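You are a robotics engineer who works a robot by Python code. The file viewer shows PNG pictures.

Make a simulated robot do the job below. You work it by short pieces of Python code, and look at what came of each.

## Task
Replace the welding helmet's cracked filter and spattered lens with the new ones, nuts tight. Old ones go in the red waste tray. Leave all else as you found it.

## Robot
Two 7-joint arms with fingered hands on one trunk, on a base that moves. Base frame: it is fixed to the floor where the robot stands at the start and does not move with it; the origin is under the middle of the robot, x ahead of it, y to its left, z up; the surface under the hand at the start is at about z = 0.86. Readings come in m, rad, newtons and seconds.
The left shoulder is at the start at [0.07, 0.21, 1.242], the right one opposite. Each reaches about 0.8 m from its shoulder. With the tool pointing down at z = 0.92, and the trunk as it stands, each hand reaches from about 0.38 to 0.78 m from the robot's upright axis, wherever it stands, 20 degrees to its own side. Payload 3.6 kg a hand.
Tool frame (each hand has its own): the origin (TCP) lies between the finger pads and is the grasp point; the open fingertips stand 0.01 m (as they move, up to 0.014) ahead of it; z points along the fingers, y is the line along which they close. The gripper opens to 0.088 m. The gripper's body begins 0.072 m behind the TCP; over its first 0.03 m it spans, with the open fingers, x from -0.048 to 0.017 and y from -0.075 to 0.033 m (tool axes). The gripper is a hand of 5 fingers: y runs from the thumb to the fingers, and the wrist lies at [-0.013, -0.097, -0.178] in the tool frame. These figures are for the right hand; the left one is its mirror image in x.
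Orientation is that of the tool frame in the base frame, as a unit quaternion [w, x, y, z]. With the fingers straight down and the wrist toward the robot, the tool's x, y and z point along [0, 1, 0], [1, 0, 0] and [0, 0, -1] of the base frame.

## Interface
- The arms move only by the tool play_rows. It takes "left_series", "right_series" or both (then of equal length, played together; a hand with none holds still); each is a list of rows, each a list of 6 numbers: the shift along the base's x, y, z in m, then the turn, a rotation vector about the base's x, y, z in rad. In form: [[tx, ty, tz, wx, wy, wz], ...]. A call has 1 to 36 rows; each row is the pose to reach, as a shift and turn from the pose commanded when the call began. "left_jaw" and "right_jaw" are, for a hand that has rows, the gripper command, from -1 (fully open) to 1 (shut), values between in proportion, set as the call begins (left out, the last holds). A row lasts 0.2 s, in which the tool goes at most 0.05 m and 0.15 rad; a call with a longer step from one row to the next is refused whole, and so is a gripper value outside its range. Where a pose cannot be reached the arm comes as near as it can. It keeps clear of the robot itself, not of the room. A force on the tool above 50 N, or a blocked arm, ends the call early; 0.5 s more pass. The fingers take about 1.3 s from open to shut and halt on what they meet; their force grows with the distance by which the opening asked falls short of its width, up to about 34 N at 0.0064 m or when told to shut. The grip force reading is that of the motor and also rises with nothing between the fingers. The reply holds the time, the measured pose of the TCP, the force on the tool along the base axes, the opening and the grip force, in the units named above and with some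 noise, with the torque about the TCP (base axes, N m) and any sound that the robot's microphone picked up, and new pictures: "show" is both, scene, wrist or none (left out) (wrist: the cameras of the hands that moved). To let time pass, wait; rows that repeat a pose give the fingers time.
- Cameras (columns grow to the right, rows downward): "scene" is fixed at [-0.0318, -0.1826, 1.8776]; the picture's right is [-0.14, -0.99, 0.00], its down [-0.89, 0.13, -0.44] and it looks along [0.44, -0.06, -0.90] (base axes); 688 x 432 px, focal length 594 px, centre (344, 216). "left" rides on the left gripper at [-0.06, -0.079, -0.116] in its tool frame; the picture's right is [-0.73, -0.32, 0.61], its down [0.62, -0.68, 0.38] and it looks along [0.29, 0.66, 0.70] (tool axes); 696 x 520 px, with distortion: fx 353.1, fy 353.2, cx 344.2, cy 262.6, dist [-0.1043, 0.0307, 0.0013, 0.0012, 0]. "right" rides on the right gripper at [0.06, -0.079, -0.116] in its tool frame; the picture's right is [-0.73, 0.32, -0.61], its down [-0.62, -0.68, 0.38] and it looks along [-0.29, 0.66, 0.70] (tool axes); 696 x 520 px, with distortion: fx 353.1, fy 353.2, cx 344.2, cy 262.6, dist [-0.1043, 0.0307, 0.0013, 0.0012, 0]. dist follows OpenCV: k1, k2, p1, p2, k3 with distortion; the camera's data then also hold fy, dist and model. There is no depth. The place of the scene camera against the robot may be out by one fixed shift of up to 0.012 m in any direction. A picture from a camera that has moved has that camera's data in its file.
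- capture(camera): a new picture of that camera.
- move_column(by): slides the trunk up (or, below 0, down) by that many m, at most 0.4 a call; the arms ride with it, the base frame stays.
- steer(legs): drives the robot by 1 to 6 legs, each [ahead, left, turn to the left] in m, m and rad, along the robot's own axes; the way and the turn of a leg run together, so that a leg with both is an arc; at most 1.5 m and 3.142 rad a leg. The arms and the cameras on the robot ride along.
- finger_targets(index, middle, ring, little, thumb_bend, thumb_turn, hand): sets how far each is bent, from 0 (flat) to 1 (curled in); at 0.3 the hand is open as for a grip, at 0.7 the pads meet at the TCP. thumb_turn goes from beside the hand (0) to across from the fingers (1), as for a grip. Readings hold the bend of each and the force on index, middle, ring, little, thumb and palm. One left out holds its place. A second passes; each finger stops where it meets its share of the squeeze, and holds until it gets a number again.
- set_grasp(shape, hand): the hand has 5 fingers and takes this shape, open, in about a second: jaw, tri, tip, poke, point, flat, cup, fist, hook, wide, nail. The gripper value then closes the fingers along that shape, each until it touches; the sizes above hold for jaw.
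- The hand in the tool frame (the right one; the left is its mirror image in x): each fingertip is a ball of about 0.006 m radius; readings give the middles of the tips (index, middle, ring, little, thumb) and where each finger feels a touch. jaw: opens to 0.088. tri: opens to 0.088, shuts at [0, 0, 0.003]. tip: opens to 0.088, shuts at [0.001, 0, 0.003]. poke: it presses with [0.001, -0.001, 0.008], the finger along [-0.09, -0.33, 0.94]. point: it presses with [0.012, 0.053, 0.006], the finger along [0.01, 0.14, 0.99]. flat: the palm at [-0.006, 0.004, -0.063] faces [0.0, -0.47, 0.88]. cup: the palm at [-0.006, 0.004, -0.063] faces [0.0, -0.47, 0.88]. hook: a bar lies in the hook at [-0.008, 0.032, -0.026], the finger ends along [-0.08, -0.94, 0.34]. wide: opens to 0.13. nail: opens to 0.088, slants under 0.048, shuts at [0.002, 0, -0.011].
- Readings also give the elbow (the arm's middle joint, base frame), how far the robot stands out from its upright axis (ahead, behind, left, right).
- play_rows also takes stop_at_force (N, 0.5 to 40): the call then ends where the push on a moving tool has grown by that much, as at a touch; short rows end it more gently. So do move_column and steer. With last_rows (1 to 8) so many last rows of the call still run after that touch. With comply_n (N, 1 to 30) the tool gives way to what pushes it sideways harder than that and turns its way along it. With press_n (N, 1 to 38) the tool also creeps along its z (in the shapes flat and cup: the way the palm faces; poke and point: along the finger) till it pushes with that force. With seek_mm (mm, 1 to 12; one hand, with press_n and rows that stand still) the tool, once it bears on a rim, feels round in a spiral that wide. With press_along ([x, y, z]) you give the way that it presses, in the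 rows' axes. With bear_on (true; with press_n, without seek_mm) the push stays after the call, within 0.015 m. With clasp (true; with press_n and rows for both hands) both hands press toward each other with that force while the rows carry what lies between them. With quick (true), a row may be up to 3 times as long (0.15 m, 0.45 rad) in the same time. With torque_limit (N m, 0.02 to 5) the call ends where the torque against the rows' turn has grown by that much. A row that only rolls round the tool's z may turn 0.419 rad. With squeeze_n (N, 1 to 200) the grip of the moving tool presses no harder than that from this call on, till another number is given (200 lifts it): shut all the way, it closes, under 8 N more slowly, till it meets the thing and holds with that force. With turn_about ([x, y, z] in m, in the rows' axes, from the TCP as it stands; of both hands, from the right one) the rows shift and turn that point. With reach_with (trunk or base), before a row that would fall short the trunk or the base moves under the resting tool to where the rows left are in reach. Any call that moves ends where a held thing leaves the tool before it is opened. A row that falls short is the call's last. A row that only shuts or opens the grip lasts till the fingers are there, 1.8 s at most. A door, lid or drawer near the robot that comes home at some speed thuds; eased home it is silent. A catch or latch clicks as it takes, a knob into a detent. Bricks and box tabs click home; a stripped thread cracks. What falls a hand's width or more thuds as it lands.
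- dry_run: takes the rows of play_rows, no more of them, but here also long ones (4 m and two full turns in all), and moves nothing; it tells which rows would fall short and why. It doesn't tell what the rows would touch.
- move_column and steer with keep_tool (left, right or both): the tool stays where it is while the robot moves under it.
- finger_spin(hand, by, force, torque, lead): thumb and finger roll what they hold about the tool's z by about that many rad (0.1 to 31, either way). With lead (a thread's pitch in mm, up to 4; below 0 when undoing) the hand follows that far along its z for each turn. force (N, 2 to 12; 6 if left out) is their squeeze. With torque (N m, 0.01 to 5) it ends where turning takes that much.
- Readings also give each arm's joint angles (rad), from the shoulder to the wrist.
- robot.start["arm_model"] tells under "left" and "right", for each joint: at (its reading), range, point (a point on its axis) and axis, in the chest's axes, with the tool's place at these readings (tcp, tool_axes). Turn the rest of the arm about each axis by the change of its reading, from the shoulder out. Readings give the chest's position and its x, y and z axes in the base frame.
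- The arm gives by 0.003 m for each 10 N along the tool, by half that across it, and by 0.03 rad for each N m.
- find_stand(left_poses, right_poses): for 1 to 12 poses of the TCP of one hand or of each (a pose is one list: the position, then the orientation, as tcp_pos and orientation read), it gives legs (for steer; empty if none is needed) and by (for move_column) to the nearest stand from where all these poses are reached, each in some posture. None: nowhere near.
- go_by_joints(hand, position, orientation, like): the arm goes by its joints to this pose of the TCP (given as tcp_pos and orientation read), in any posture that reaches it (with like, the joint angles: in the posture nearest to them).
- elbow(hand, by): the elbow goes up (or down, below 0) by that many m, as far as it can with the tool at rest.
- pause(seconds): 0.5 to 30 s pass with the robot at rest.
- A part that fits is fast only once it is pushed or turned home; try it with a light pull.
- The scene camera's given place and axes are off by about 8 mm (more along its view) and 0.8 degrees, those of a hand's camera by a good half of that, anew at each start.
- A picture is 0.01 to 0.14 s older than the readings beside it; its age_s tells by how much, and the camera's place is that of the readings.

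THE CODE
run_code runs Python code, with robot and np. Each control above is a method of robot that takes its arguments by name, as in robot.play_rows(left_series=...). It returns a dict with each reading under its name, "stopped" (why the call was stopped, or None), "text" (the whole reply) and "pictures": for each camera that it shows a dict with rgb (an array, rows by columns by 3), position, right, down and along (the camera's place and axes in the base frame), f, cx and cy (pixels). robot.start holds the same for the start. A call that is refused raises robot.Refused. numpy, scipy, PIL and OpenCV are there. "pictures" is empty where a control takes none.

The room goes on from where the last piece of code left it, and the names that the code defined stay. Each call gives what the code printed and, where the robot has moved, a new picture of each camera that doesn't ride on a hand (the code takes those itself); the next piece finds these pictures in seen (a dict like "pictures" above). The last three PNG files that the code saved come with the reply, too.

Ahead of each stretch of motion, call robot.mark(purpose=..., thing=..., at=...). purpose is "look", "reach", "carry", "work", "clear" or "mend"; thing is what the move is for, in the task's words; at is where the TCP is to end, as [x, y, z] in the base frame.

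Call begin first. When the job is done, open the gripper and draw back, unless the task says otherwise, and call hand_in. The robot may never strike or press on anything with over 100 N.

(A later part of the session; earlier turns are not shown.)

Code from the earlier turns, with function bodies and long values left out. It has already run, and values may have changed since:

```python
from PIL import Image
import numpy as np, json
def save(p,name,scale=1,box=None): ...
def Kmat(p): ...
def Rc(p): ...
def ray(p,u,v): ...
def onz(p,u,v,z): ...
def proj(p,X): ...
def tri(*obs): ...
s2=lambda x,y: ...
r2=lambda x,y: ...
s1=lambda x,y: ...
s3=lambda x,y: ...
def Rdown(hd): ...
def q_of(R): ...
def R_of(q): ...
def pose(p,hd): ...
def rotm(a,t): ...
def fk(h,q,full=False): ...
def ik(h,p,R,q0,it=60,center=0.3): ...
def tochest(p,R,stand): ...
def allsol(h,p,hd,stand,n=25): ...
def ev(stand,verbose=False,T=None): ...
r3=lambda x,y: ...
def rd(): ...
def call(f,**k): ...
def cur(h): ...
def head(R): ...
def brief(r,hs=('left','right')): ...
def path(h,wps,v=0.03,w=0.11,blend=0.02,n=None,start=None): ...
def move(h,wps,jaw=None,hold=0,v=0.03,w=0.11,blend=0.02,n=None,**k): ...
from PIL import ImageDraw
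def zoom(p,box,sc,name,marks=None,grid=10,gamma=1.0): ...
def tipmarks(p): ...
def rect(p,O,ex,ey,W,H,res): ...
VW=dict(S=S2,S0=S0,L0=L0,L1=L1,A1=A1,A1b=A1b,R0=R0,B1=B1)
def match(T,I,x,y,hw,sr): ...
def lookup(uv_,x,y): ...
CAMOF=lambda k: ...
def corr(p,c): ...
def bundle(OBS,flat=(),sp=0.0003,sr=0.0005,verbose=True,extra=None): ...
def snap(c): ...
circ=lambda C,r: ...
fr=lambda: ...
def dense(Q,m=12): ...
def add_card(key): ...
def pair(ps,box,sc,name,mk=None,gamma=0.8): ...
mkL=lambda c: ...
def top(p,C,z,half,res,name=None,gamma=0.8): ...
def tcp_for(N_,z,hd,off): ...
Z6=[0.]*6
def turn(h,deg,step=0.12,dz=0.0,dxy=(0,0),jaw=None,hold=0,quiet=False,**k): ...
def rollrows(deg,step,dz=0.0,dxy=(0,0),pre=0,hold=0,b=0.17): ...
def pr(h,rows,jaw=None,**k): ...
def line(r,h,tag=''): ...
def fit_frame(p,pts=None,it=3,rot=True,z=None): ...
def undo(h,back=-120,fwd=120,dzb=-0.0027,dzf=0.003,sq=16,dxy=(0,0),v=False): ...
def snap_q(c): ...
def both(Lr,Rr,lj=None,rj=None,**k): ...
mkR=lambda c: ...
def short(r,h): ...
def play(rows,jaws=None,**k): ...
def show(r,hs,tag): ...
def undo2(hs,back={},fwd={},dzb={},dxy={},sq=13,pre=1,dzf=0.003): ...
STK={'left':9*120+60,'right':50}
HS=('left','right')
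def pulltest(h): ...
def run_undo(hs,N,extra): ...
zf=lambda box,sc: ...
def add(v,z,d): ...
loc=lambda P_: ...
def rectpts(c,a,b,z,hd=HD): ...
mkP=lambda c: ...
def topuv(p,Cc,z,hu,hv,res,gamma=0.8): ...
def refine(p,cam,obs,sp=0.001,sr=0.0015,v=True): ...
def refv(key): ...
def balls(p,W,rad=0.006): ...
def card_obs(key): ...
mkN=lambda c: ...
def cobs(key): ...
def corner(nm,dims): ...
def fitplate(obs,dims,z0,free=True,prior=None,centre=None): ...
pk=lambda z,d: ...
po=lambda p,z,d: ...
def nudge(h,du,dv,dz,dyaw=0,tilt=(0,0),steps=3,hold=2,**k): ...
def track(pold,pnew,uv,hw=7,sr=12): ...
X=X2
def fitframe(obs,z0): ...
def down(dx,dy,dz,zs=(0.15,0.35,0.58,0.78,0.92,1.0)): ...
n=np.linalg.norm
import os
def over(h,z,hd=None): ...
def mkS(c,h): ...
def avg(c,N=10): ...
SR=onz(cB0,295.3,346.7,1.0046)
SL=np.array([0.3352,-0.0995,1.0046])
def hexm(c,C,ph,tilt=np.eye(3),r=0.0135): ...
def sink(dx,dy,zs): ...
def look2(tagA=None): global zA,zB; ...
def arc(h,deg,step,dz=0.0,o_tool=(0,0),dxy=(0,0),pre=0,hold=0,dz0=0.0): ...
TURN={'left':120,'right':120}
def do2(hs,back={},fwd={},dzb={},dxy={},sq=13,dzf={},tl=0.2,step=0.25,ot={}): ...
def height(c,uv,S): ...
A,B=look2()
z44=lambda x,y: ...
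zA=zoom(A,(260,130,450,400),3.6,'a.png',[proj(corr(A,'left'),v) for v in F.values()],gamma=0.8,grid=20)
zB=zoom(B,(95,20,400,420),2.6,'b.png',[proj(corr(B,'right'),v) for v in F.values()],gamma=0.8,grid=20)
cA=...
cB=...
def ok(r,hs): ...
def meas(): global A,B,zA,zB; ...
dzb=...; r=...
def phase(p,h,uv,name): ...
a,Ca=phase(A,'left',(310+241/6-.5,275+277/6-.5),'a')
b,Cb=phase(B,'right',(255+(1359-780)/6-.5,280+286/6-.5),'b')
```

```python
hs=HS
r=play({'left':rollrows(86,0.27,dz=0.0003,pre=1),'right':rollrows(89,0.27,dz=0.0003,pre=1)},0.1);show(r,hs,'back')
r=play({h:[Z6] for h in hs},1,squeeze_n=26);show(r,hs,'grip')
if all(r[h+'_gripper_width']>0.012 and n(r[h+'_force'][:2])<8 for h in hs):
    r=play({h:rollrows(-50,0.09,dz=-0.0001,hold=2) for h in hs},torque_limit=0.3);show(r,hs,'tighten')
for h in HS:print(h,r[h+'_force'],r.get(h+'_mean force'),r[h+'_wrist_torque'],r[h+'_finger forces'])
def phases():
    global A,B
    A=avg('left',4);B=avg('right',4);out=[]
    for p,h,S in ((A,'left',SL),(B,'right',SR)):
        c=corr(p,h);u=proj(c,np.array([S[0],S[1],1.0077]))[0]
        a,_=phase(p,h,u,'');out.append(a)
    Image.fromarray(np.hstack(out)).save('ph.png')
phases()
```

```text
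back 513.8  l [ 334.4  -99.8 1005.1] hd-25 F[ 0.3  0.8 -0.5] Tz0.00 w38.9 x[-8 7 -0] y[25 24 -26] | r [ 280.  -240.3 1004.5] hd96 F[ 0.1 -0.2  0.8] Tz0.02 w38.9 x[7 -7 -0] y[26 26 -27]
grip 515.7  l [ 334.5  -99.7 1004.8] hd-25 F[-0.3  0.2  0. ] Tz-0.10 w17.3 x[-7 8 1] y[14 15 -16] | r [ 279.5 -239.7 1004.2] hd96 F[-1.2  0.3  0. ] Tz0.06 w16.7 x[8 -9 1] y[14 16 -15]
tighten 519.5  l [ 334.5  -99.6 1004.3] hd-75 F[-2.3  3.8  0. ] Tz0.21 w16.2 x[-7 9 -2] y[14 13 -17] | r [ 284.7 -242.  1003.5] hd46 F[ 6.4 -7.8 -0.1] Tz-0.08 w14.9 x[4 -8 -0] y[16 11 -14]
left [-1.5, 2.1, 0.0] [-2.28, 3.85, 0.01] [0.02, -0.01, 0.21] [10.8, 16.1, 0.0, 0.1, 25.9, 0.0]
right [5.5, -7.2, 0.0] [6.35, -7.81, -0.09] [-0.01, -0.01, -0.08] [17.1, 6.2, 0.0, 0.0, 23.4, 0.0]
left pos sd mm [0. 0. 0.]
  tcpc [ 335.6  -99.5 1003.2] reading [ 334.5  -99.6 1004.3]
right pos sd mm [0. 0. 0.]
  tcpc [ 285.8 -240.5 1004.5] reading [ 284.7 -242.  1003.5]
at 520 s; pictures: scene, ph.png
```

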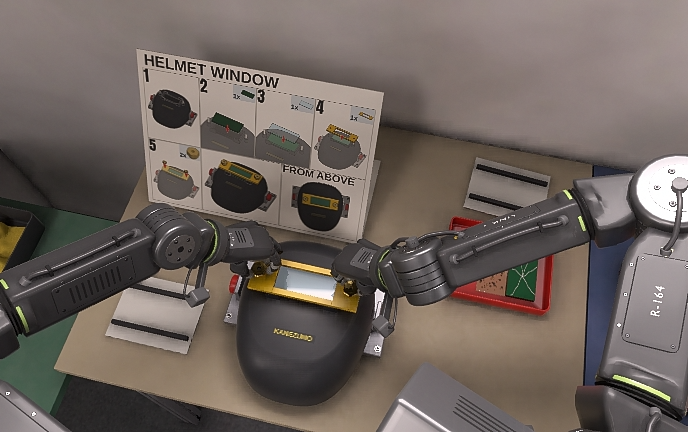

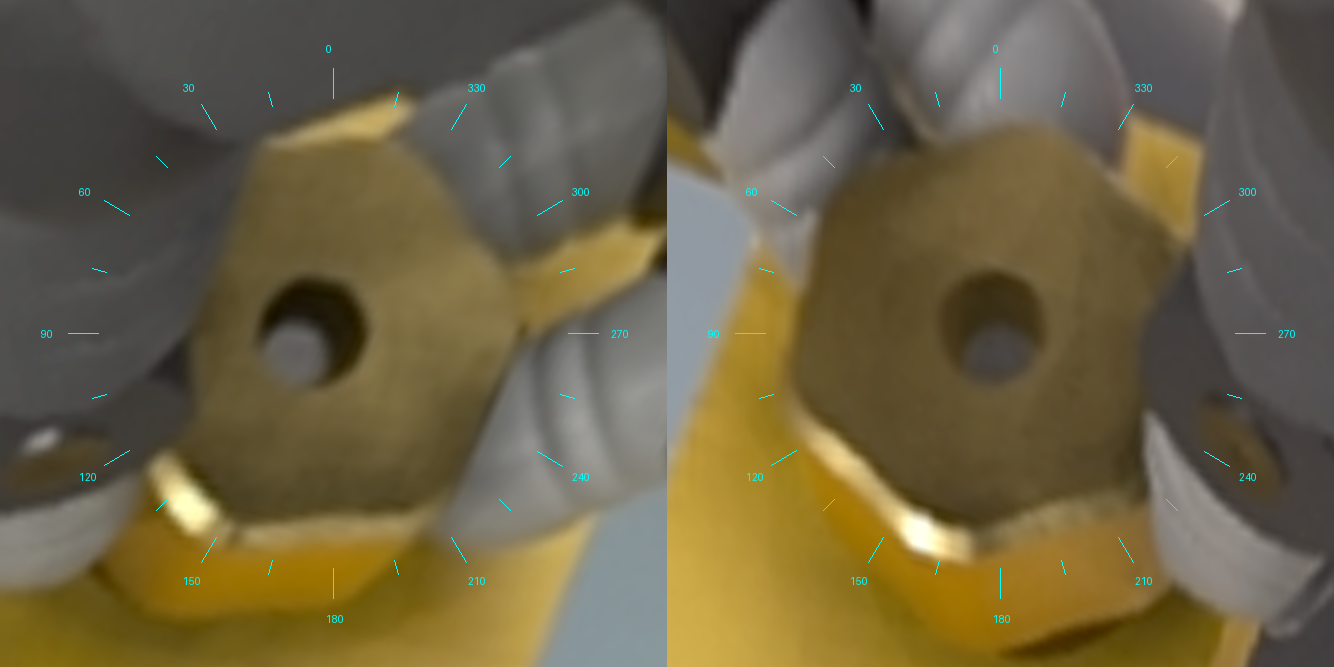

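```python
r=play({'right':rollrows(40,0.2,dz=0.0003,dxy=(0.0008,0.0005),pre=2,hold=1)},0.1);show(r,('right',),'back')
r=play({'left':rollrows(-14,0.07,hold=2)},torque_limit=0.15);show(r,('left',),'tighten')
for h in HS:print(h,r[h+'_force'],r.get(h+'_mean force'),r[h+'_wrist_torque'],r[h+'_finger forces'])
phases()
Image.fromarray(np.hstack([np.asarray(A['rgb']),np.asarray(B['rgb'])])).save('full.png')
```

```text
back 523.0  r [ 282.3 -237.1 1006.2] hd86 F[ 0.4 -0.6 -0.2] Tz0.02 w40.3 x[7 -7 -0] y[25 26 -28]
tighten 524.6  l [ 334.3  -99.4 1004.6] hd-89 F[-2.7  1.8 -0.4] Tz0.24 w16.4 x[-6 9 1] y[14 13 -16]
left [-3.4, 1.0, 0.0] [-2.72, 1.83, -0.4] [0.01, -0.01, 0.24] [13.0, 14.0, 0.0, 0.0, 24.6, 0.0]
right [-0.4, 0.4, -0.1] [0.24, -0.03, -0.03] [-0.01, -0.03, -0.01] [0.1, 0.0, 0.0, 0.0, 0.0, 0.0]
left pos sd mm [0. 0. 0.]
  tcpc [ 336.   -99.7 1003.4] reading [ 334.3  -99.4 1004.6]
right pos sd mm [0. 0. 0.]
  tcpc [ 283.  -234.1 1005.2] reading [ 282.2 -236.6 1006.2]
at 525 s; pictures: scene, ph.png, full.png
```

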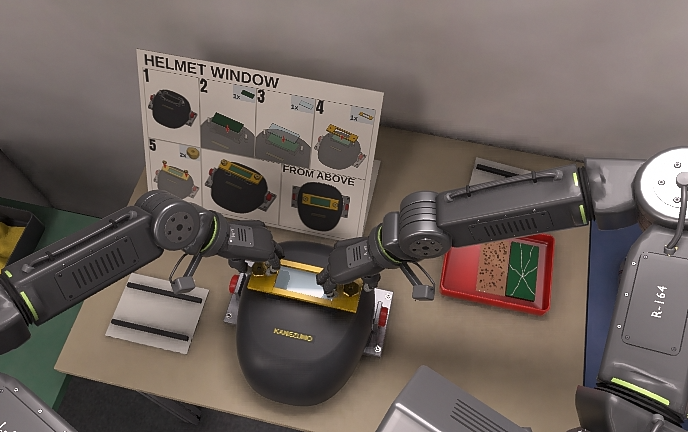

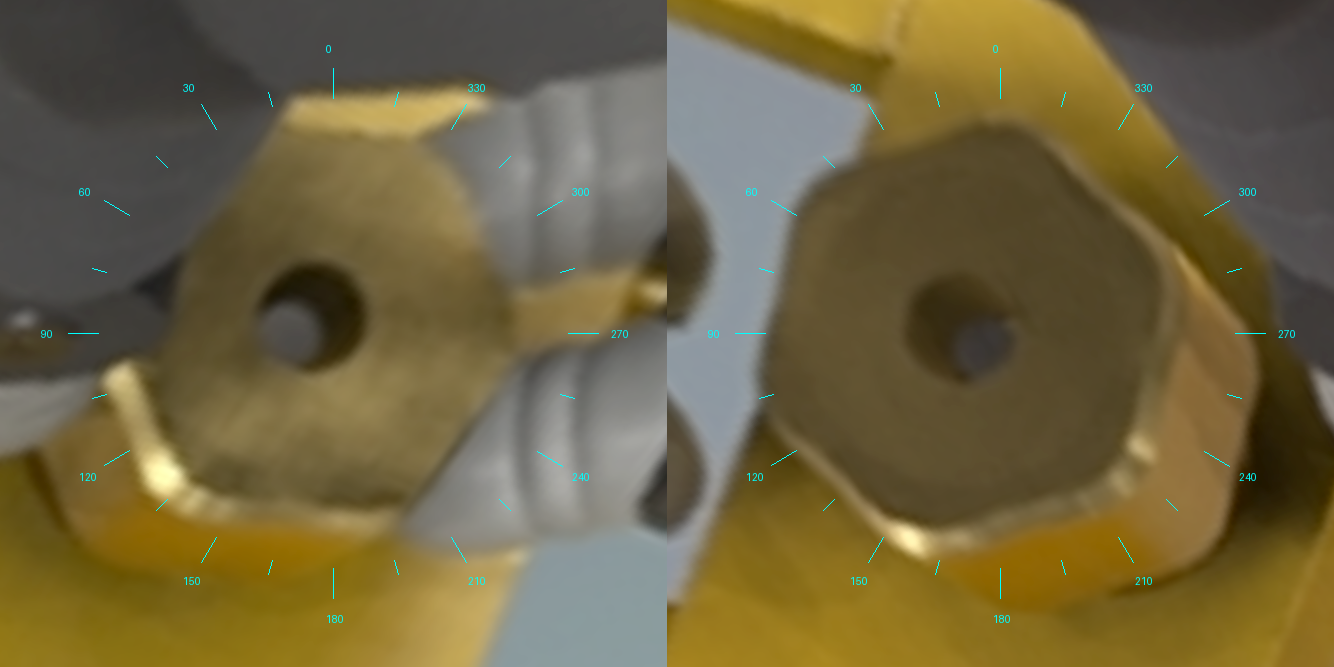

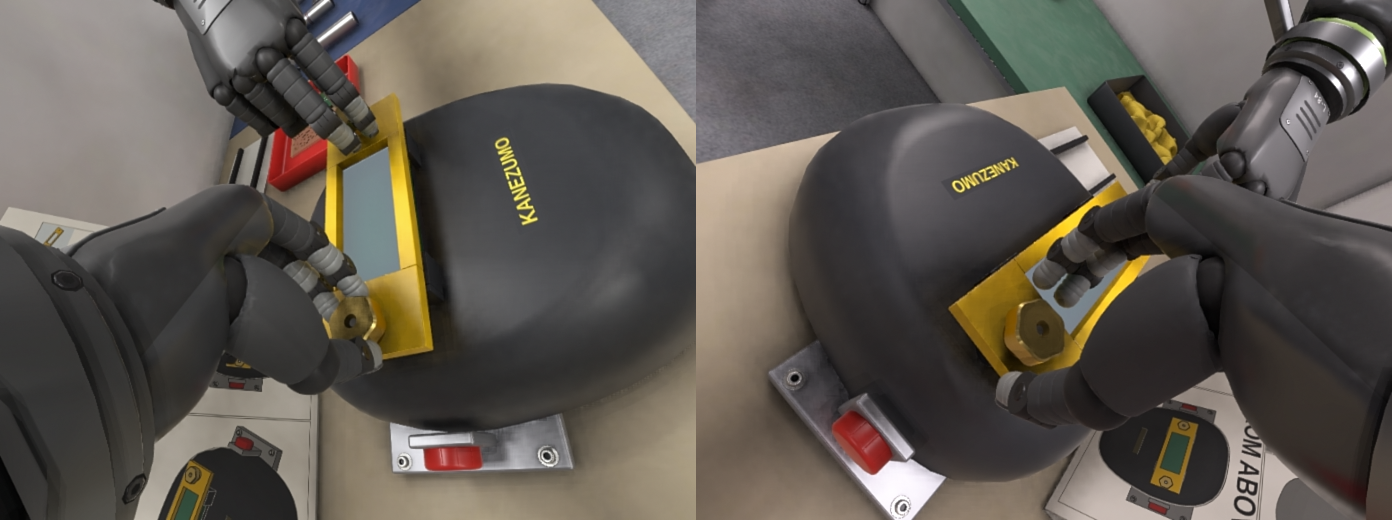

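```python
c=corr(B,'right');im_uv=None
# nut centre from the rectified picture (right half: hole at 962-667, 327)
Cn=np.array([SR[0],SR[1],1.0077])+np.array([-(327-333.5),-(962-667-333.5),0])*0.00006
off=Cn-B['tcpc'];print('nut - tcp (base mm)',(off*1000).round(1),'tool',(B['Rt'].T@off*1000).round(1))
R1=Rdown(61);want=R1@np.array([-0.0008,0.0,0]);d=(off-want)[:2];print('shift',(d*1000).round(1))
r=play({'right':rollrows(-25,0.15,dz=-0.0005,dxy=d,hold=1)});show(r,('right',),'align')
r=play({'right':[Z6]*3},1,squeeze_n=24);show(r,('right',),'grip');print(r['right_finger forces'])
if r['right_gripper_width']>0.012 and n(r['right_force'][:2])<6:
    r=play({'right':rollrows(-20,0.07,hold=3),'left':rollrows(-16,0.056,hold=3)},torque_limit=0.3);show(r,HS,'tighten')
for h in HS:print(h,r[h+'_force'],r.get(h+'_mean force'),r[h+'_wrist_torque'],r[h+'_finger forces'])
phases()
```

```text
nut - tcp (base mm) [-0.6 -0.6  2.5] tool [ 0.5 -0.6 -2.5]
shift [-1.3 -0.2]
align 526.1  r [ 282.5 -238.1 1003.9] hd61 F[ 0.  -0.3 -1.1] Tz-0.03 w40.3 x[7 -7 -0] y[25 26 -28]
grip 528.0  r [ 281.4 -239.1 1004.5] hd61 F[-0.3 -0.8 -0.1] Tz0.06 w17.6 x[7 -8 -1] y[15 14 -16]
[9.7, 10.2, 0.1, 0.1, 21.7, 0.0]
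tighten 530.7  l [ 331.5 -105.4 1005. ] hd-105 F[  1.  -14.3   0.8] Tz0.06 w0.0 x[-7 7 5] y[6 11 12] | r [ 281.9 -240.9 1004.3] hd41 F[ 3.7  1.6 -0. ] Tz0.17 w16.7 x[7 -8 -2] y[17 14 -14]
left [-5.4, -10.9, 1.0] [1.02, -14.26, 0.78] [-0.06, 0.01, 0.06] [11.2, 0.0, 0.1, 0.0, 0.0, 0.0]
right [5.8, 0.5, 0.2] [3.69, 1.62, -0.02] [0.0, -0.03, 0.17] [15.8, 11.8, 0.0, 0.1, 21.9, 0.0]
left pos sd mm [0. 0. 0.]
  tcpc [ 332.3 -106.  1004.7] reading [ 331.5 -105.4 1005. ]
right pos sd mm [0. 0. 0.]
  tcpc [ 282.3 -239.7 1002.6] reading [ 281.9 -240.9 1004.3]
at 531 s; pictures: scene, ph.png
```

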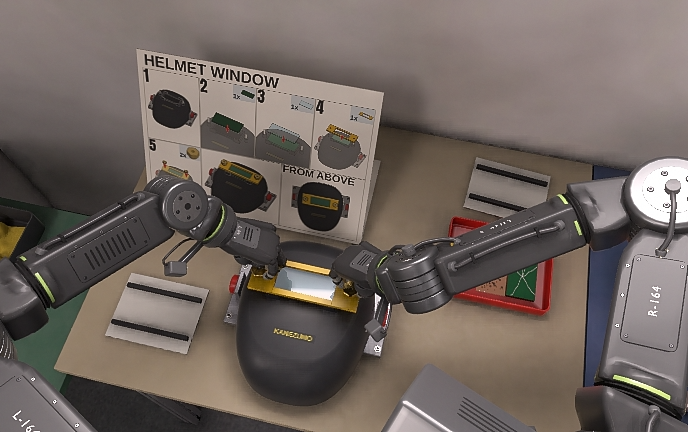

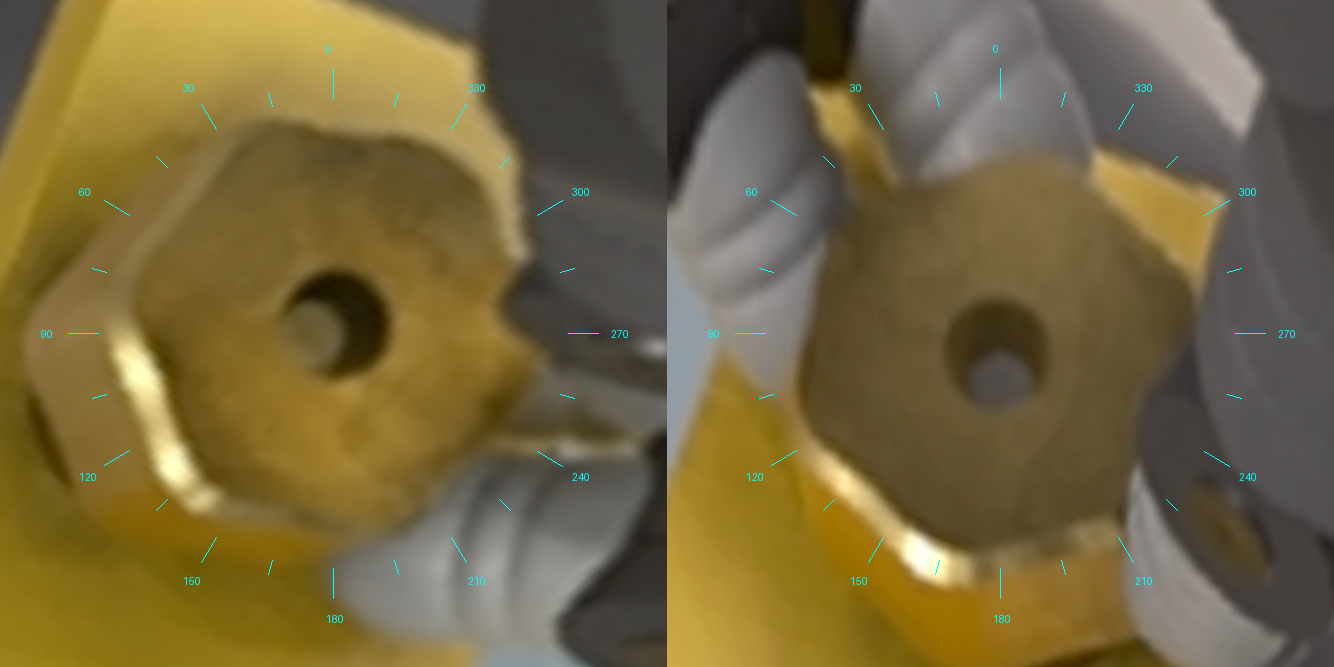

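```python
print(np.round(np.array(rd()['left_fingertips'])*1000,1),rd()['left_touch'],rd()['left_bend'])
print('nut in left tool frame',(A['Rt'].T@(np.array([SL[0],SL[1],1.0077])-A['tcpc'])*1000).round(1))
zoom(A,(250,220,470,420),5,'a.png',gamma=0.7,grid=20)
Image.fromarray(np.hstack([np.asarray(A['rgb']),np.asarray(B['rgb'])])).save('full.png')
```

```text
[[ -7.1   6.1   3.1]
 [  7.   11.2   5.3]
 [ 20.8  -4.1 -55.2]
 [ 31.1  -5.6 -59.3]
 [  4.7  12.   -6.6]] [[-0.0058, 0.0042, 0.0029], None, None, None, None] [0.7, 0.64, 1.0, 1.0, 0.82, 1.0]
nut in left tool frame [ 1.1 -7.  -3.1]
at 531 s; pictures: a.png, full.png
```

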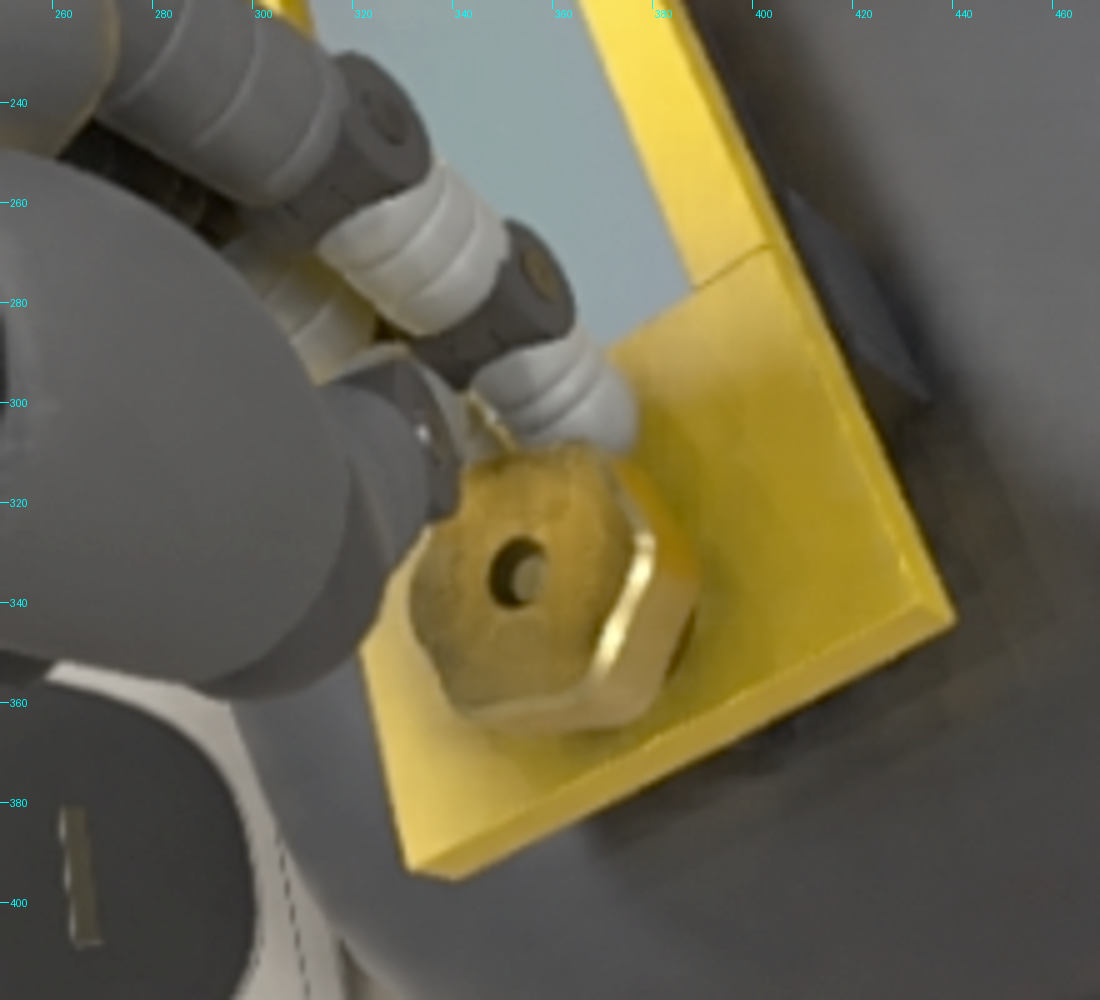

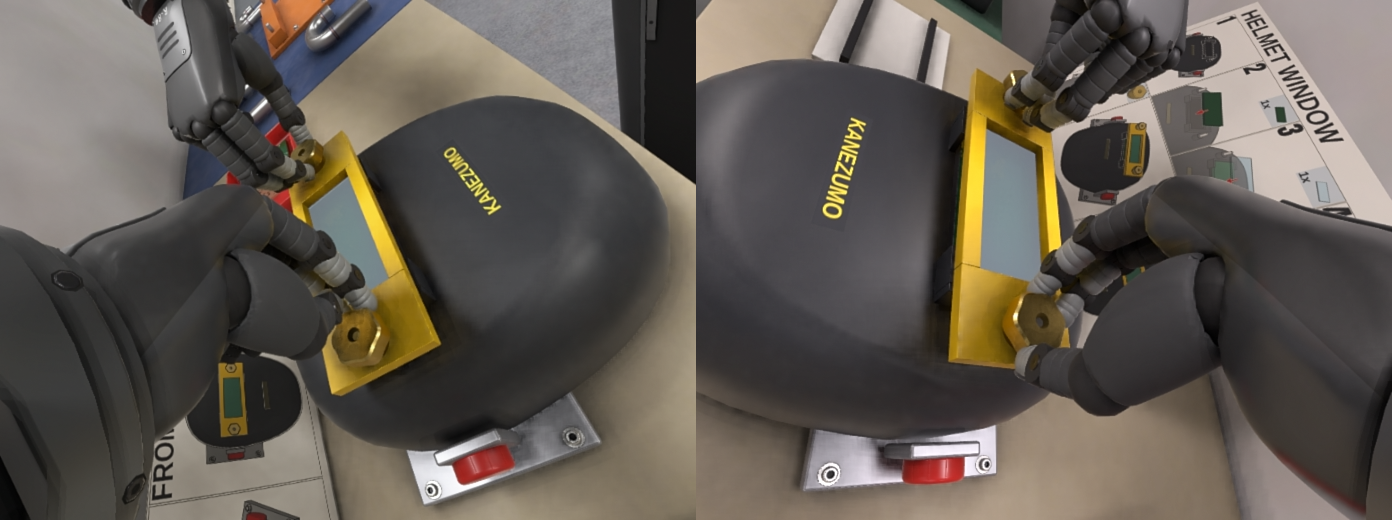

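```python
robot.mark(purpose='mend',thing='nuts',at=[0.335,-0.0995,1.018])
rl=[[0,0,0.006,0,0,0],[0,0,0.012,0,0,0],[0,0,0.014,0,0,0]]+[[0,0,0.014,0,0,0]]*2
r=play({'left':rl,'right':[Z6]*5},0.1);show(r,HS,'open')
phases()
print(STK)
```

```text
open 533.1  l [ 334.5 -100.2 1019.1] hd-105 F[ 0.1 -0.   0.2] Tz0.02 w39.6 x[-7 7 0] y[25 25 -27] | r [ 282.1 -238.  1002.9] hd41 F[ 0.  -0.  -0.1] Tz0.01 w39.9 x[7 -7 0] y[26 26 -27]
left pos sd mm [0. 0. 0.]
  tcpc [ 334.9  -99.9 1019.5] reading [ 334.5 -100.2 1019.1]
right pos sd mm [0. 0. 0.]
  tcpc [ 282.7 -236.2 1003.1] reading [ 282.1 -238.  1002.9]
{'left': 1260, 'right': 1138}
at 533 s; pictures: scene, ph.png
```

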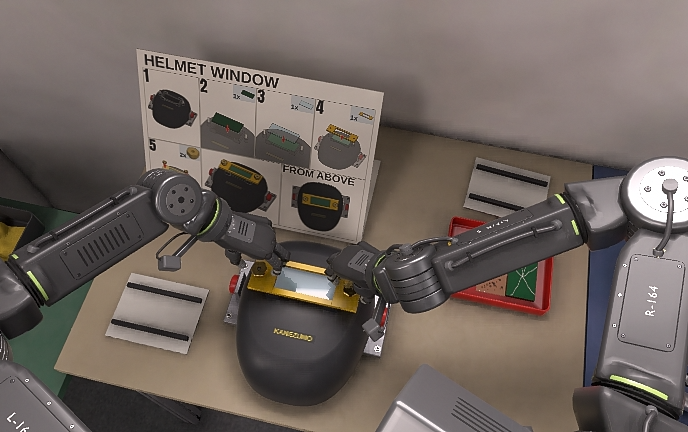

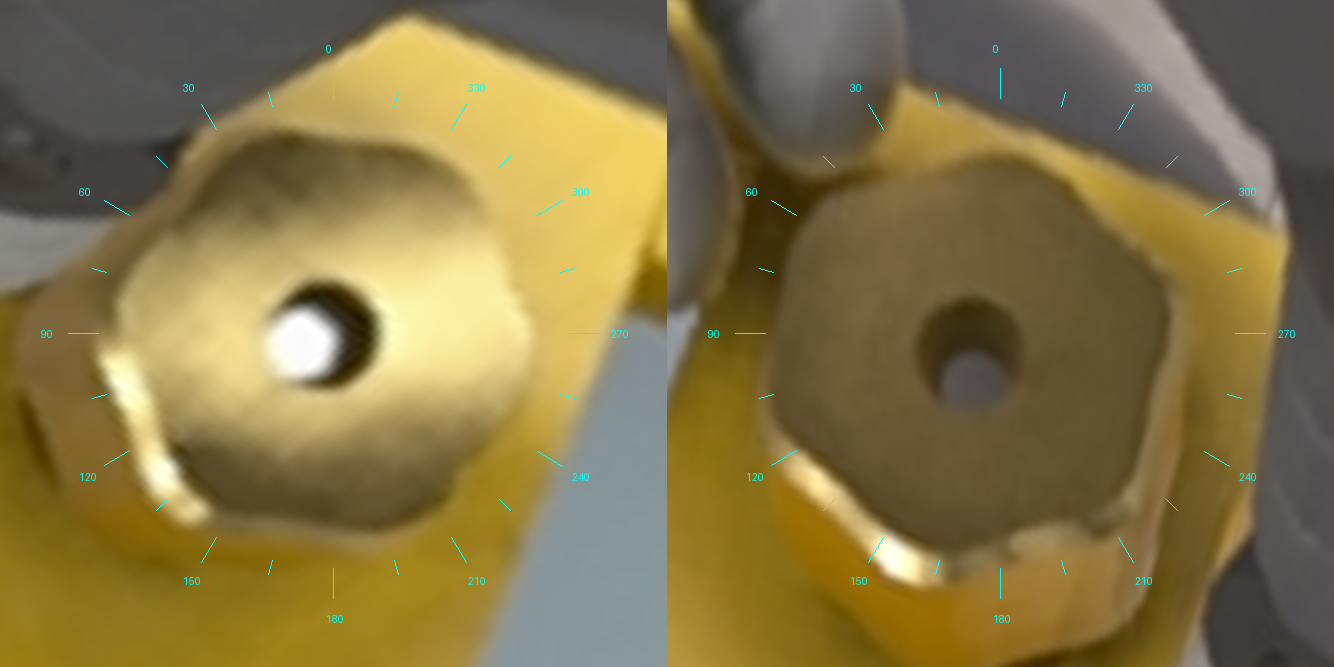

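```python
print(list(VW.keys()))
for k,p in VW.items():
    if k[0] in 'AB':
        c=corr(p,CAMOF(k));print(k,(c['position']*1000).round(0),'L',proj(c,X['nL'])[0].round(0),round(n(c['position']-X['nL'])*1000),'R',proj(c,X['nR'])[0].round(0),round(n(c['position']-X['nR'])*1000))
```

```text
['S', 'S0', 'L0', 'L1', 'A1', 'A1b', 'R0', 'B1', 'R1', 'A2', 'A3', 'A4', 'A5', 'A6', 'A7', 'A8', 'A11', 'B2', 'A14', 'A15', 'A17', 'B7', 'B8', 'A18', 'B9', 'A19', 'B5', 'B6', 'A21', 'A22', 'B10', 'A23', 'B11', 'B12', 'B13', 'B14', 'A26', 'B15', 'A24', 'A25', 'B16', 'B17', 'A27', 'B18', 'B19', 'A28', 'B20', 'A29', 'B21', 'B22', 'B23', 'B24', 'B25', 'B26', 'A30', 'B27', 'A31', 'B28', 'A32', 'B29', 'A33', 'B30', 'B31', 'B32', 'B33', 'A34', 'B34', 'A35', 'B35', 'A36', 'B36', 'A37', 'A38', 'B37', 'A39', 'B38', 'A40', 'B39', 'A41', 'B40', 'A44', 'B43', 'A45', 'B44']
A1 [ 259.  -77. 1226.] L [473. 374.] 231 R [576. 167.] 270
A1b [ 259.  -75. 1226.] L [472. 370.] 232 R [575. 165.] 272
B1 [ 209. -270. 1209.] L [200. 127.] 293 R [191. 323.] 217
A2 [ 238.  -73. 1153.] L [382. 333.] 176 R [513.  85.] 223
A3 [ 232.  -73. 1133.] L [347. 320.] 164 R [489.  61.] 212
A4 [ 235.  -73. 1130.] L [348. 320.] 160 R [493.  54.] 209
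A5 [ 271.    5. 1138.] L [324. 314.] 178 R [316. 128.] 274
A6 [ 287.  -11. 1161.] L [385. 330.] 183 R [359. 140.] 273
A7 [ 304.   -3. 1146.] L [372. 334.] 171 R [307. 166.] 272
A8 [ 303.    0. 1129.] L [346. 322.] 160 R [288. 152.] 267
A11 [ 265. -176. 1129.] L [346. 322.] 160 R [919. 292.] 137
B2 [ 195. -192. 1133.] L [196.  69.] 210 R [325. 339.] 158
A14 [ 260. -171. 1176.] L [398. 341.] 198 R [797. 309.] 181
A15 [ 318.   43. 1017.] L [ 667. -899.] 143 R [ 14115. -29712.] 282
A17 [ 316.   44. 1051.] L [ 573. -216.] 151 R [ 2932. -4317.] 286
B7 [ 281. -337. 1156.] L [468. 354.] 285 R [299. 348.] 178
B8 [ 334. -372. 1004.] L [ -82771. -188920.] 273 R [107080. 137419.] 145
A18 [ 209. -191. 1167.] L [296. 405.] 223 R [514. 246.] 180
B9 [ 336. -372. 1035.] L [-10223. -19048.] 275 R [3.1991e+13 2.9833e+13] 148
A19 [ 210. -191. 1166.] L [296. 405.] 222 R [514. 246.] 180
B5 [ 282. -335. 1117.] L [513. 342.] 266 R [344. 329.] 147
B6 [ 281. -334. 1120.] L [510. 344.] 266 R [339. 331.] 148
A21 [ 208. -195. 1116.] L [222. 400.] 192 R [474. 197.] 137
A22 [ 206. -193. 1146.] L [267. 402.] 211 R [496. 229.] 163
B10 [ 257.  -82. 1149.] L [180. 247.] 162 R [413. 421.] 211
A23 [ 301.   92. 1166.] L [427. 131.] 251 R [450.  -5.] 366
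B11 [ 257.  -86. 1092.] L [219. 165.] 115 R [506. 407.] 175
B12 [ 258.  -86. 1092.] L [219. 166.] 115 R [507. 408.] 174
B13 [ 257.  -85. 1128.] L [188. 220.] 144 R [441. 414.] 195
B14 [ 260. -550.  999.] L [ 450. -183.] 457 R [ 419. -265.] 314
A26 [ 301.   93. 1167.] L [425. 132.] 252 R [447.  -3.] 367
B15 [ 260. -550.  991.] L [ 459. -198.] 458 R [ 434. -301.] 315
A24 [ 301.   92. 1166.] L [427. 131.] 251 R [450.  -5.] 366
A25 [ 301.   92. 1166.] L [427. 131.] 251 R [450.  -5.] 366
B16 [ 258.  -84. 1113.] L [202. 205.] 131 R [467. 417.] 187
B17 [ 258.  -85. 1088.] L [225. 160.] 113 R [512. 409.] 174
A27 [ 302.   94. 1166.] L [425. 129.] 252 R [447.  -5.] 367
B18 [ 258.  -85. 1088.] L [225. 161.] 112 R [512. 410.] 173
B19 [ 256.  -84. 1123.] L [193. 214.] 141 R [447. 414.] 193
A28 [ 302.   94. 1166.] L [425. 129.] 252 R [447.  -6.] 367
B20 [ 241. -607. 1001.] L [ 448. -166.] 517 R [ 425. -220.] 372
A29 [ 302.   91. 1167.] L [426. 132.] 250 R [448.  -4.] 365
B21 [ 240. -606.  989.] L [ 461. -185.] 516 R [ 443. -254.] 372
B22 [ 421. -587. 1022.] L [ 117. -895.] 496 R [-2267. -6750.] 377
B23 [ 421. -586.  988.] L [   51. -1754.] 495 R [ -9639. -33034.] 376
B24 [ 420. -586.  990.] L [   68. -1601.] 495 R [ -7870. -26769.] 376
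B25 [ 418. -587. 1023.] L [ 126. -864.] 496 R [-2017. -6125.] 376
B26 [ 256.  -83. 1105.] L [214. 189.] 127 R [481. 410.] 184
A30 [ 301.   94. 1167.] L [425. 132.] 252 R [446.  -3.] 367
B27 [ 258.  -86. 1101.] L [209. 182.] 121 R [487. 414.] 179
A31 [ 301.   94. 1167.] L [425. 132.] 252 R [446.  -3.] 367
B28 [ 255.  -85. 1087.] L [231. 153.] 113 R [515. 406.] 173
A32 [ 301.   94. 1167.] L [425. 132.] 252 R [446.  -3.] 367
B29 [ 385. -659. 1008.] L [ 241. -638.] 563 R [ -218. -2091.] 435
A33 [ 301.   93. 1166.] L [424. 131.] 251 R [446.  -4.] 366
B30 [ 387. -656.  989.] L [ 239. -852.] 560 R [ -524. -3832.] 433
B31 [ 387. -656.  989.] L [ 239. -851.] 560 R [ -524. -3831.] 433
B32 [ 385. -657. 1008.] L [ 239. -637.] 560 R [ -230. -2106.] 432
B33 [ 258.  -88. 1103.] L [202. 184.] 123 R [481. 414.] 178
A34 [ 301.   93. 1166.] L [424. 130.] 251 R [446.  -5.] 366
B34 [ 260.  -85. 1099.] L [207. 184.] 119 R [490. 413.] 178
A35 [ 301.   93. 1166.] L [424. 130.] 251 R [446.  -5.] 366
B35 [ 260.  -85. 1095.] L [213. 178.] 116 R [498. 413.] 177
A36 [ 301.   93. 1166.] L [424. 130.] 251 R [446.  -5.] 366
B36 [ 260.  -85. 1095.] L [213. 178.] 116 R [498. 413.] 177
A37 [ 301.   93. 1166.] L [424. 130.] 251 R [446.  -5.] 366
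A38 [ 210. -192. 1148.] L [271. 404.] 210 R [504. 231.] 163
B37 [ 337. -448. 1160.] L [302.  26.] 381 R [180.  47.] 266
A39 [ 206. -194. 1141.] L [263. 407.] 209 R [493. 227.] 159
B38 [ 337. -448. 1160.] L [302.  26.] 381 R [180.  47.] 266
A40 [ 206. -195. 1114.] L [221. 402.] 193 R [470. 196.] 137
B39 [ 337. -448. 1160.] L [303.  26.] 381 R [180.  47.] 266
A41 [ 321.   51. 1025.] L [ 584. -571.] 152 R [  4858. -10088.] 291
B40 [ 360. -441. 1009.] L [ 425. -180.] 343 R [ 265. -567.] 219
A44 [ 260. -174. 1168.] L [386. 341.] 192 R [795. 307.] 173
B43 [ 282. -332. 1150.] L [473. 350.] 278 R [299. 344.] 171
A45 [ 261. -172. 1148.] L [368. 332.] 175 R [837. 287.] 156
B44 [ 281. -329. 1133.] L [494. 350.] 267 R [316. 341.] 155
at 533 s; pictures: none, as the robot has not moved
```

```python
def tv(p,cam,S,lab):
    c=corr(p,cam);C=np.array([S[0],S[1],1.0077]);im=top(c,C,1.0077,0.018,0.00009,gamma=0.75);I=Image.fromarray(im);d=ImageDraw.Draw(I)
    v=C-c['position'];d.text((4,4),'%s view %.0f deg, az %.0f'%(lab,np.degrees(np.arctan2(n(v[:2]),-v[2])),np.degrees(np.arctan2(v[1],v[0]))),fill=(0,255,255));return np.array(I)
row1=[tv(VW['A2'],'left',SL,'A2 L'),tv(VW['A3'],'left',SL,'A3 L'),tv(VW['A4'],'left',SL,'A4 L'),tv(A,'left',SL,'now L')]
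row2=[tv(VW['A1b'],'left',SR,'A1b R'),tv(VW['B1'],'right',SR,'B1 R'),tv(VW['B2'],'right',SR,'B2 R'),tv(B,'right',SR,'now R')]
Image.fromarray(np.vstack([np.hstack(row1),np.hstack(row2)])).save('cmp.png')
```

```text
at 533 s; pictures: cmp.png
```

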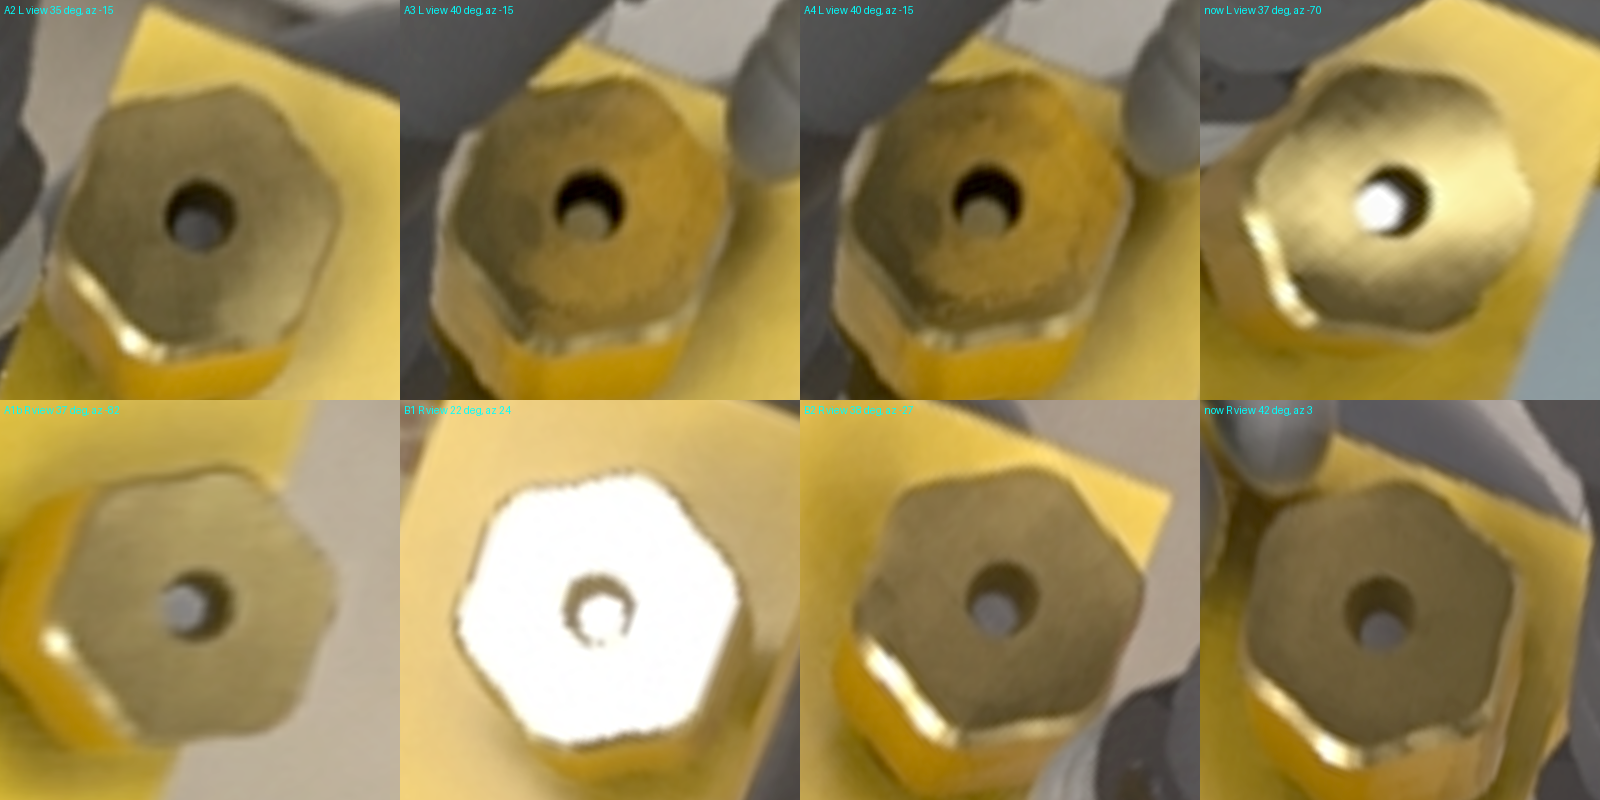

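```python
import linecache
ks=[k for k in linecache.cache if k.startswith('<')]
print(len(ks),ks[:3])
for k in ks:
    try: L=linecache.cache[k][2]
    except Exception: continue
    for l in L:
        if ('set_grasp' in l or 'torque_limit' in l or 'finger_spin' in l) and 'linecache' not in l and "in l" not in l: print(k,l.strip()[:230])
```

```text
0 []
at 533 s; pictures: none, as the robot has not moved
```

```python
robot.mark(purpose='mend',thing='nuts',at=[0.282,-0.237,1.004])
r=play({'right':rollrows(28,0.2,dz=0.008)});show(r,('right',),'up')
r=call(robot.set_grasp,shape='tip',hand='right');show(r,('right',),'shape');print(np.round(np.array(r['right_fingertips'])*1000,1))
r=play({'right':[[0,0,0,0,0,0],[0,0,0,0,0,0],[0,0,-0.001,0,0,0],[0,0,-0.003,0,0,0],[0,0,-0.005,0,0,0],[0,0,-0.0065,0,0,0]]+[[0,0,-0.007,0,0,0]]*3},0.2);show(r,('right',),'down');print(np.round(np.array(r['right_fingertips'])*1000,1))
phases()
zB=zoom(B,(270,240,430,400),6,'b.png',gamma=0.7)
```

```text
Traceback (most recent call last):
  File "code126", line 2, in <module>
    r=play({'right':rollrows(28,0.2,dz=0.008)});show(r,('right',),'up')
  File "code39", line 13, in play
    return call(robot.play_rows,**k)
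  File "code12", line 10, in call
    r=f(**k)
Refused: row 2 steps farther than a row can; nothing moved
at 533 s; pictures: scene
```

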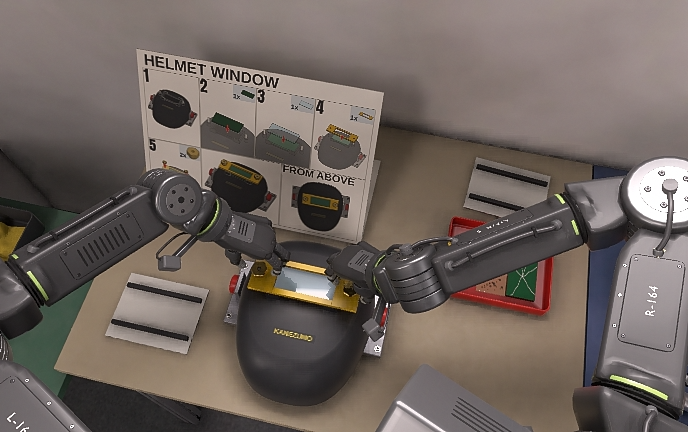

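```python
r=play({'right':rollrows(28,0.13,dz=0.008)});show(r,('right',),'up')
r=call(robot.set_grasp,shape='tip',hand='right');show(r,('right',),'shape');print(np.round(np.array(r['right_fingertips'])*1000,1))
r=play({'right':[[0,0,0,0,0,0],[0,0,0,0,0,0],[0,0,-0.001,0,0,0],[0,0,-0.003,0,0,0],[0,0,-0.005,0,0,0],[0,0,-0.0065,0,0,0]]+[[0,0,-0.007,0,0,0]]*3},0.2);show(r,('right',),'down');print(np.round(np.array(r['right_fingertips'])*1000,1))
phases()
zB=zoom(B,(270,240,430,400),6,'b.png',gamma=0.7)
```

```text
up 534.8  r [ 281.9 -236.9 1013.4] hd69 F[ 0.5  0.4 -0.2] Tz0.01 w39.9 x[7 -7 0] y[26 26 -27]
shape 535.7  r [ 281.8 -237.  1013.3] hd69 F[0.5 0.3 0.6] Tz0.02 w79.5 x[-0 -7 0] y[46 -3 -50]
[[ -0.5  45.9   3.1]
 [ -6.7  -3.4 -35.1]
 [-21.4  -6.3 -45.7]
 [-30.1  -6.2 -52.2]
 [  0.2 -50.4   1.2]]
down 538.8  r [ 280.6 -238.7 1007. ] hd69 F[ 0.1 -0.   0.4] Tz-0.01 w33.1 x[0 -7 -0] y[22 -3 -24]
[[  0.1  21.9   3.8]
 [ -6.7  -2.7 -38.5]
 [-20.   -6.2 -46.2]
 [-30.1  -6.2 -52.2]
 [ -0.3 -24.2   2.8]]
left pos sd mm [0. 0. 0.]
  tcpc [ 335.   -99.9 1019.5] reading [ 334.5 -100.3 1019.1]
right pos sd mm [0. 0. 0.]
  tcpc [ 281.7 -237.1 1006.4] reading [ 280.6 -238.7 1007. ]
at 539 s; pictures: scene, ph.png, b.png
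```

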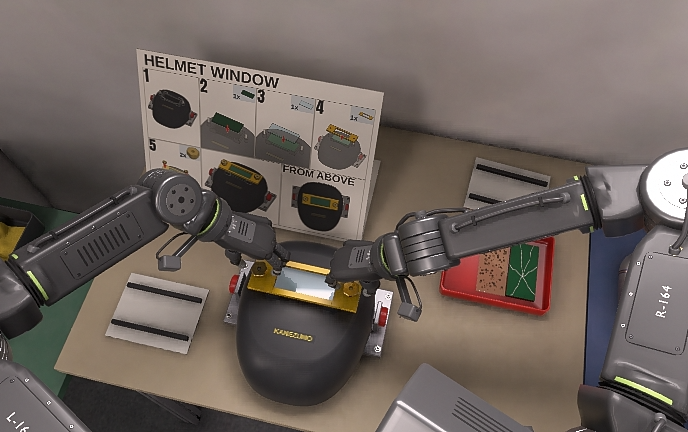

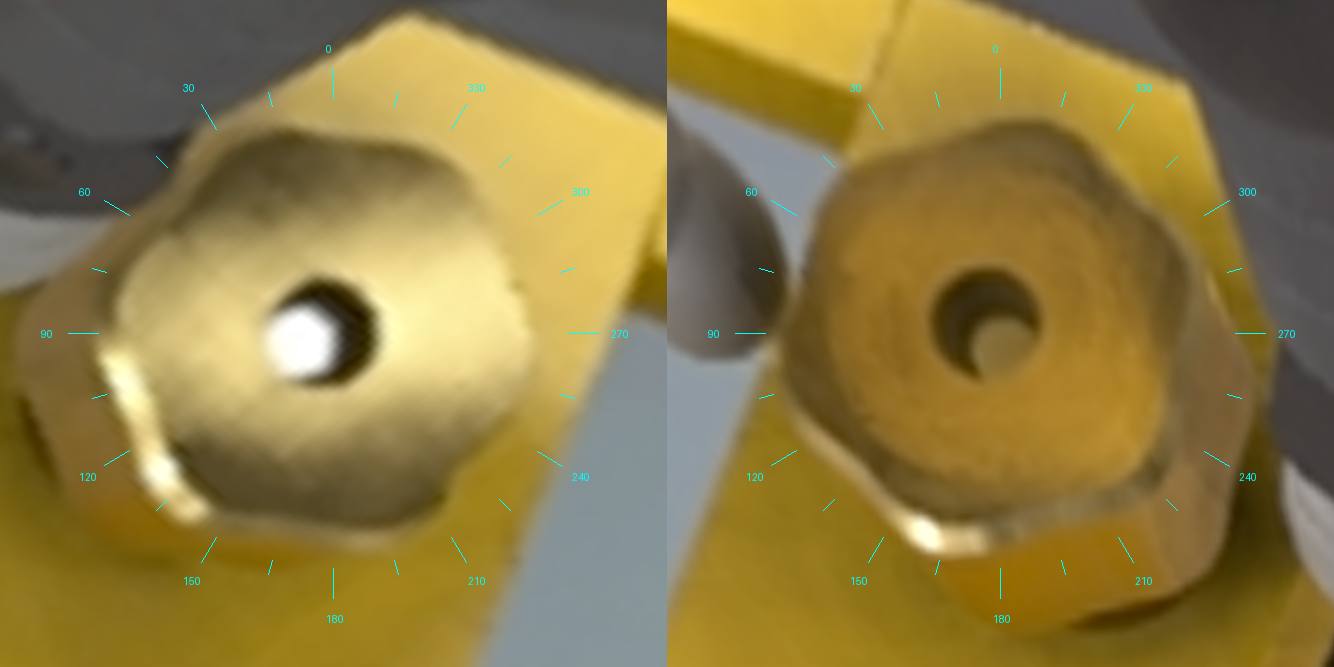

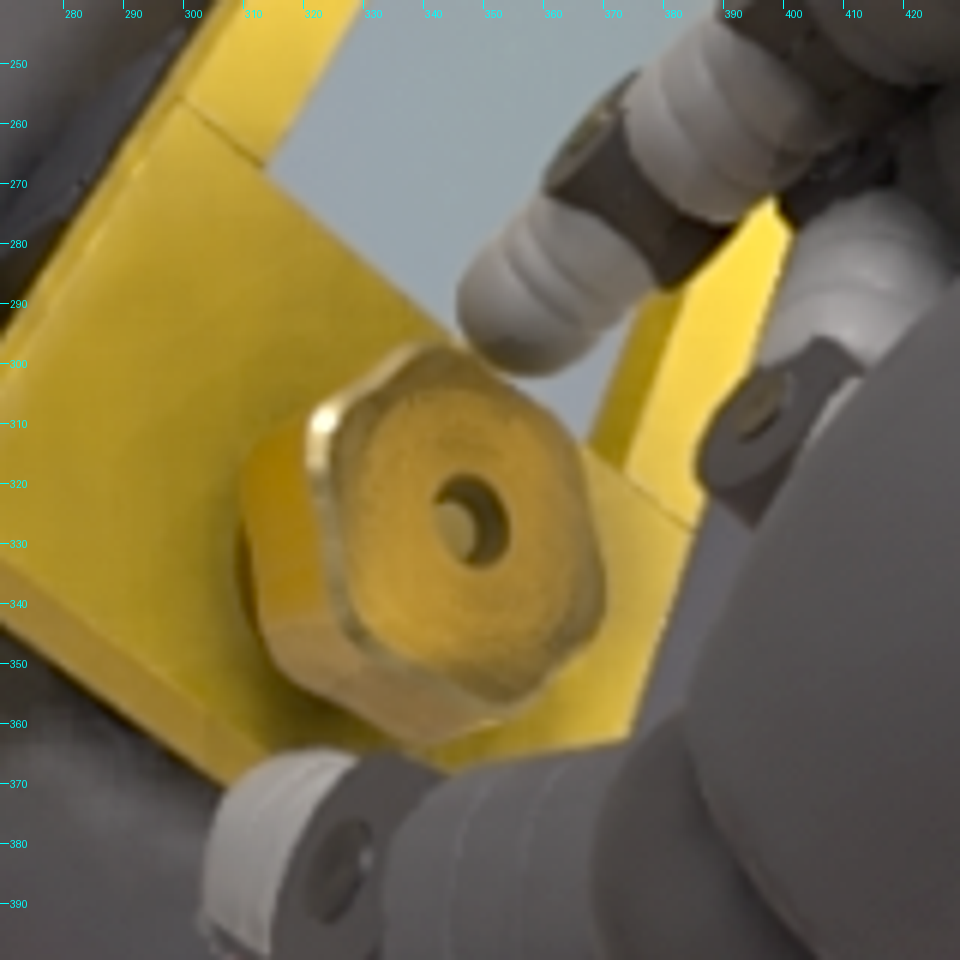

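```python
robot.mark(purpose='work',thing='nuts',at=[0.282,-0.237,1.0045])
r=play({'right':[[0.0005,0.0005,-0.0012,0,0,0]]+[[0.0007,0.0007,-0.0022,0,0,0]]*6},1,squeeze_n=22);show(r,('right',),'grip');print(r['right_finger forces'],r['right_gripper_force'])
if r['right_gripper_width']>0.012 and n(r['right_force'][:2])<6 and r['right_finger forces'][4]>12:
    r=play({'right':rollrows(-26,0.07,hold=3)},torque_limit=0.3);show(r,('right',),'tighten')
for h in ('right',):print(h,r[h+'_force'],r.get(h+'_mean force'),r[h+'_wrist_torque'],r[h+'_finger forces'],np.round(np.array(r['right_fingertips'])[[0,4]]*1000,1))
phases()
zB=zoom(B,(270,240,430,400),6,'b.png',gamma=0.7)
```

```text
grip 540.5  r [ 282.9 -238.9 1003.6] hd69 F[0.1 0.5 0. ] Tz-0.03 w19.8 x[0 -7 1] y[16 -3 -16]
[20.0, 0.0, 0.0, 0.0, 19.3, 0.1] 22.3
tighten 543.6  r [ 281.4 -238.  1004.4] hd43 F[-1.4  1.1  1.3] Tz0.21 w18.9 x[2 -7 -4] y[15 -2 -17]
right [0.7, -1.3, 1.4] [-1.38, 1.12, 1.31] [0.04, 0.0, 0.21] [22.4, 0.1, 0.0, 0.0, 22.8, 0.1] [[  2.5  15.1   2.3]
 [ -3.5 -17.1   1.9]]
left pos sd mm [0. 0. 0.]
  tcpc [ 334.9  -99.9 1019.5] reading [ 334.4 -100.3 1019.1]
right pos sd mm [0. 0. 0.]
  tcpc [ 282.2 -236.2 1003.3] reading [ 281.4 -238.  1004.4]
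at 544 s; pictures: scene, ph.png, b.png
```

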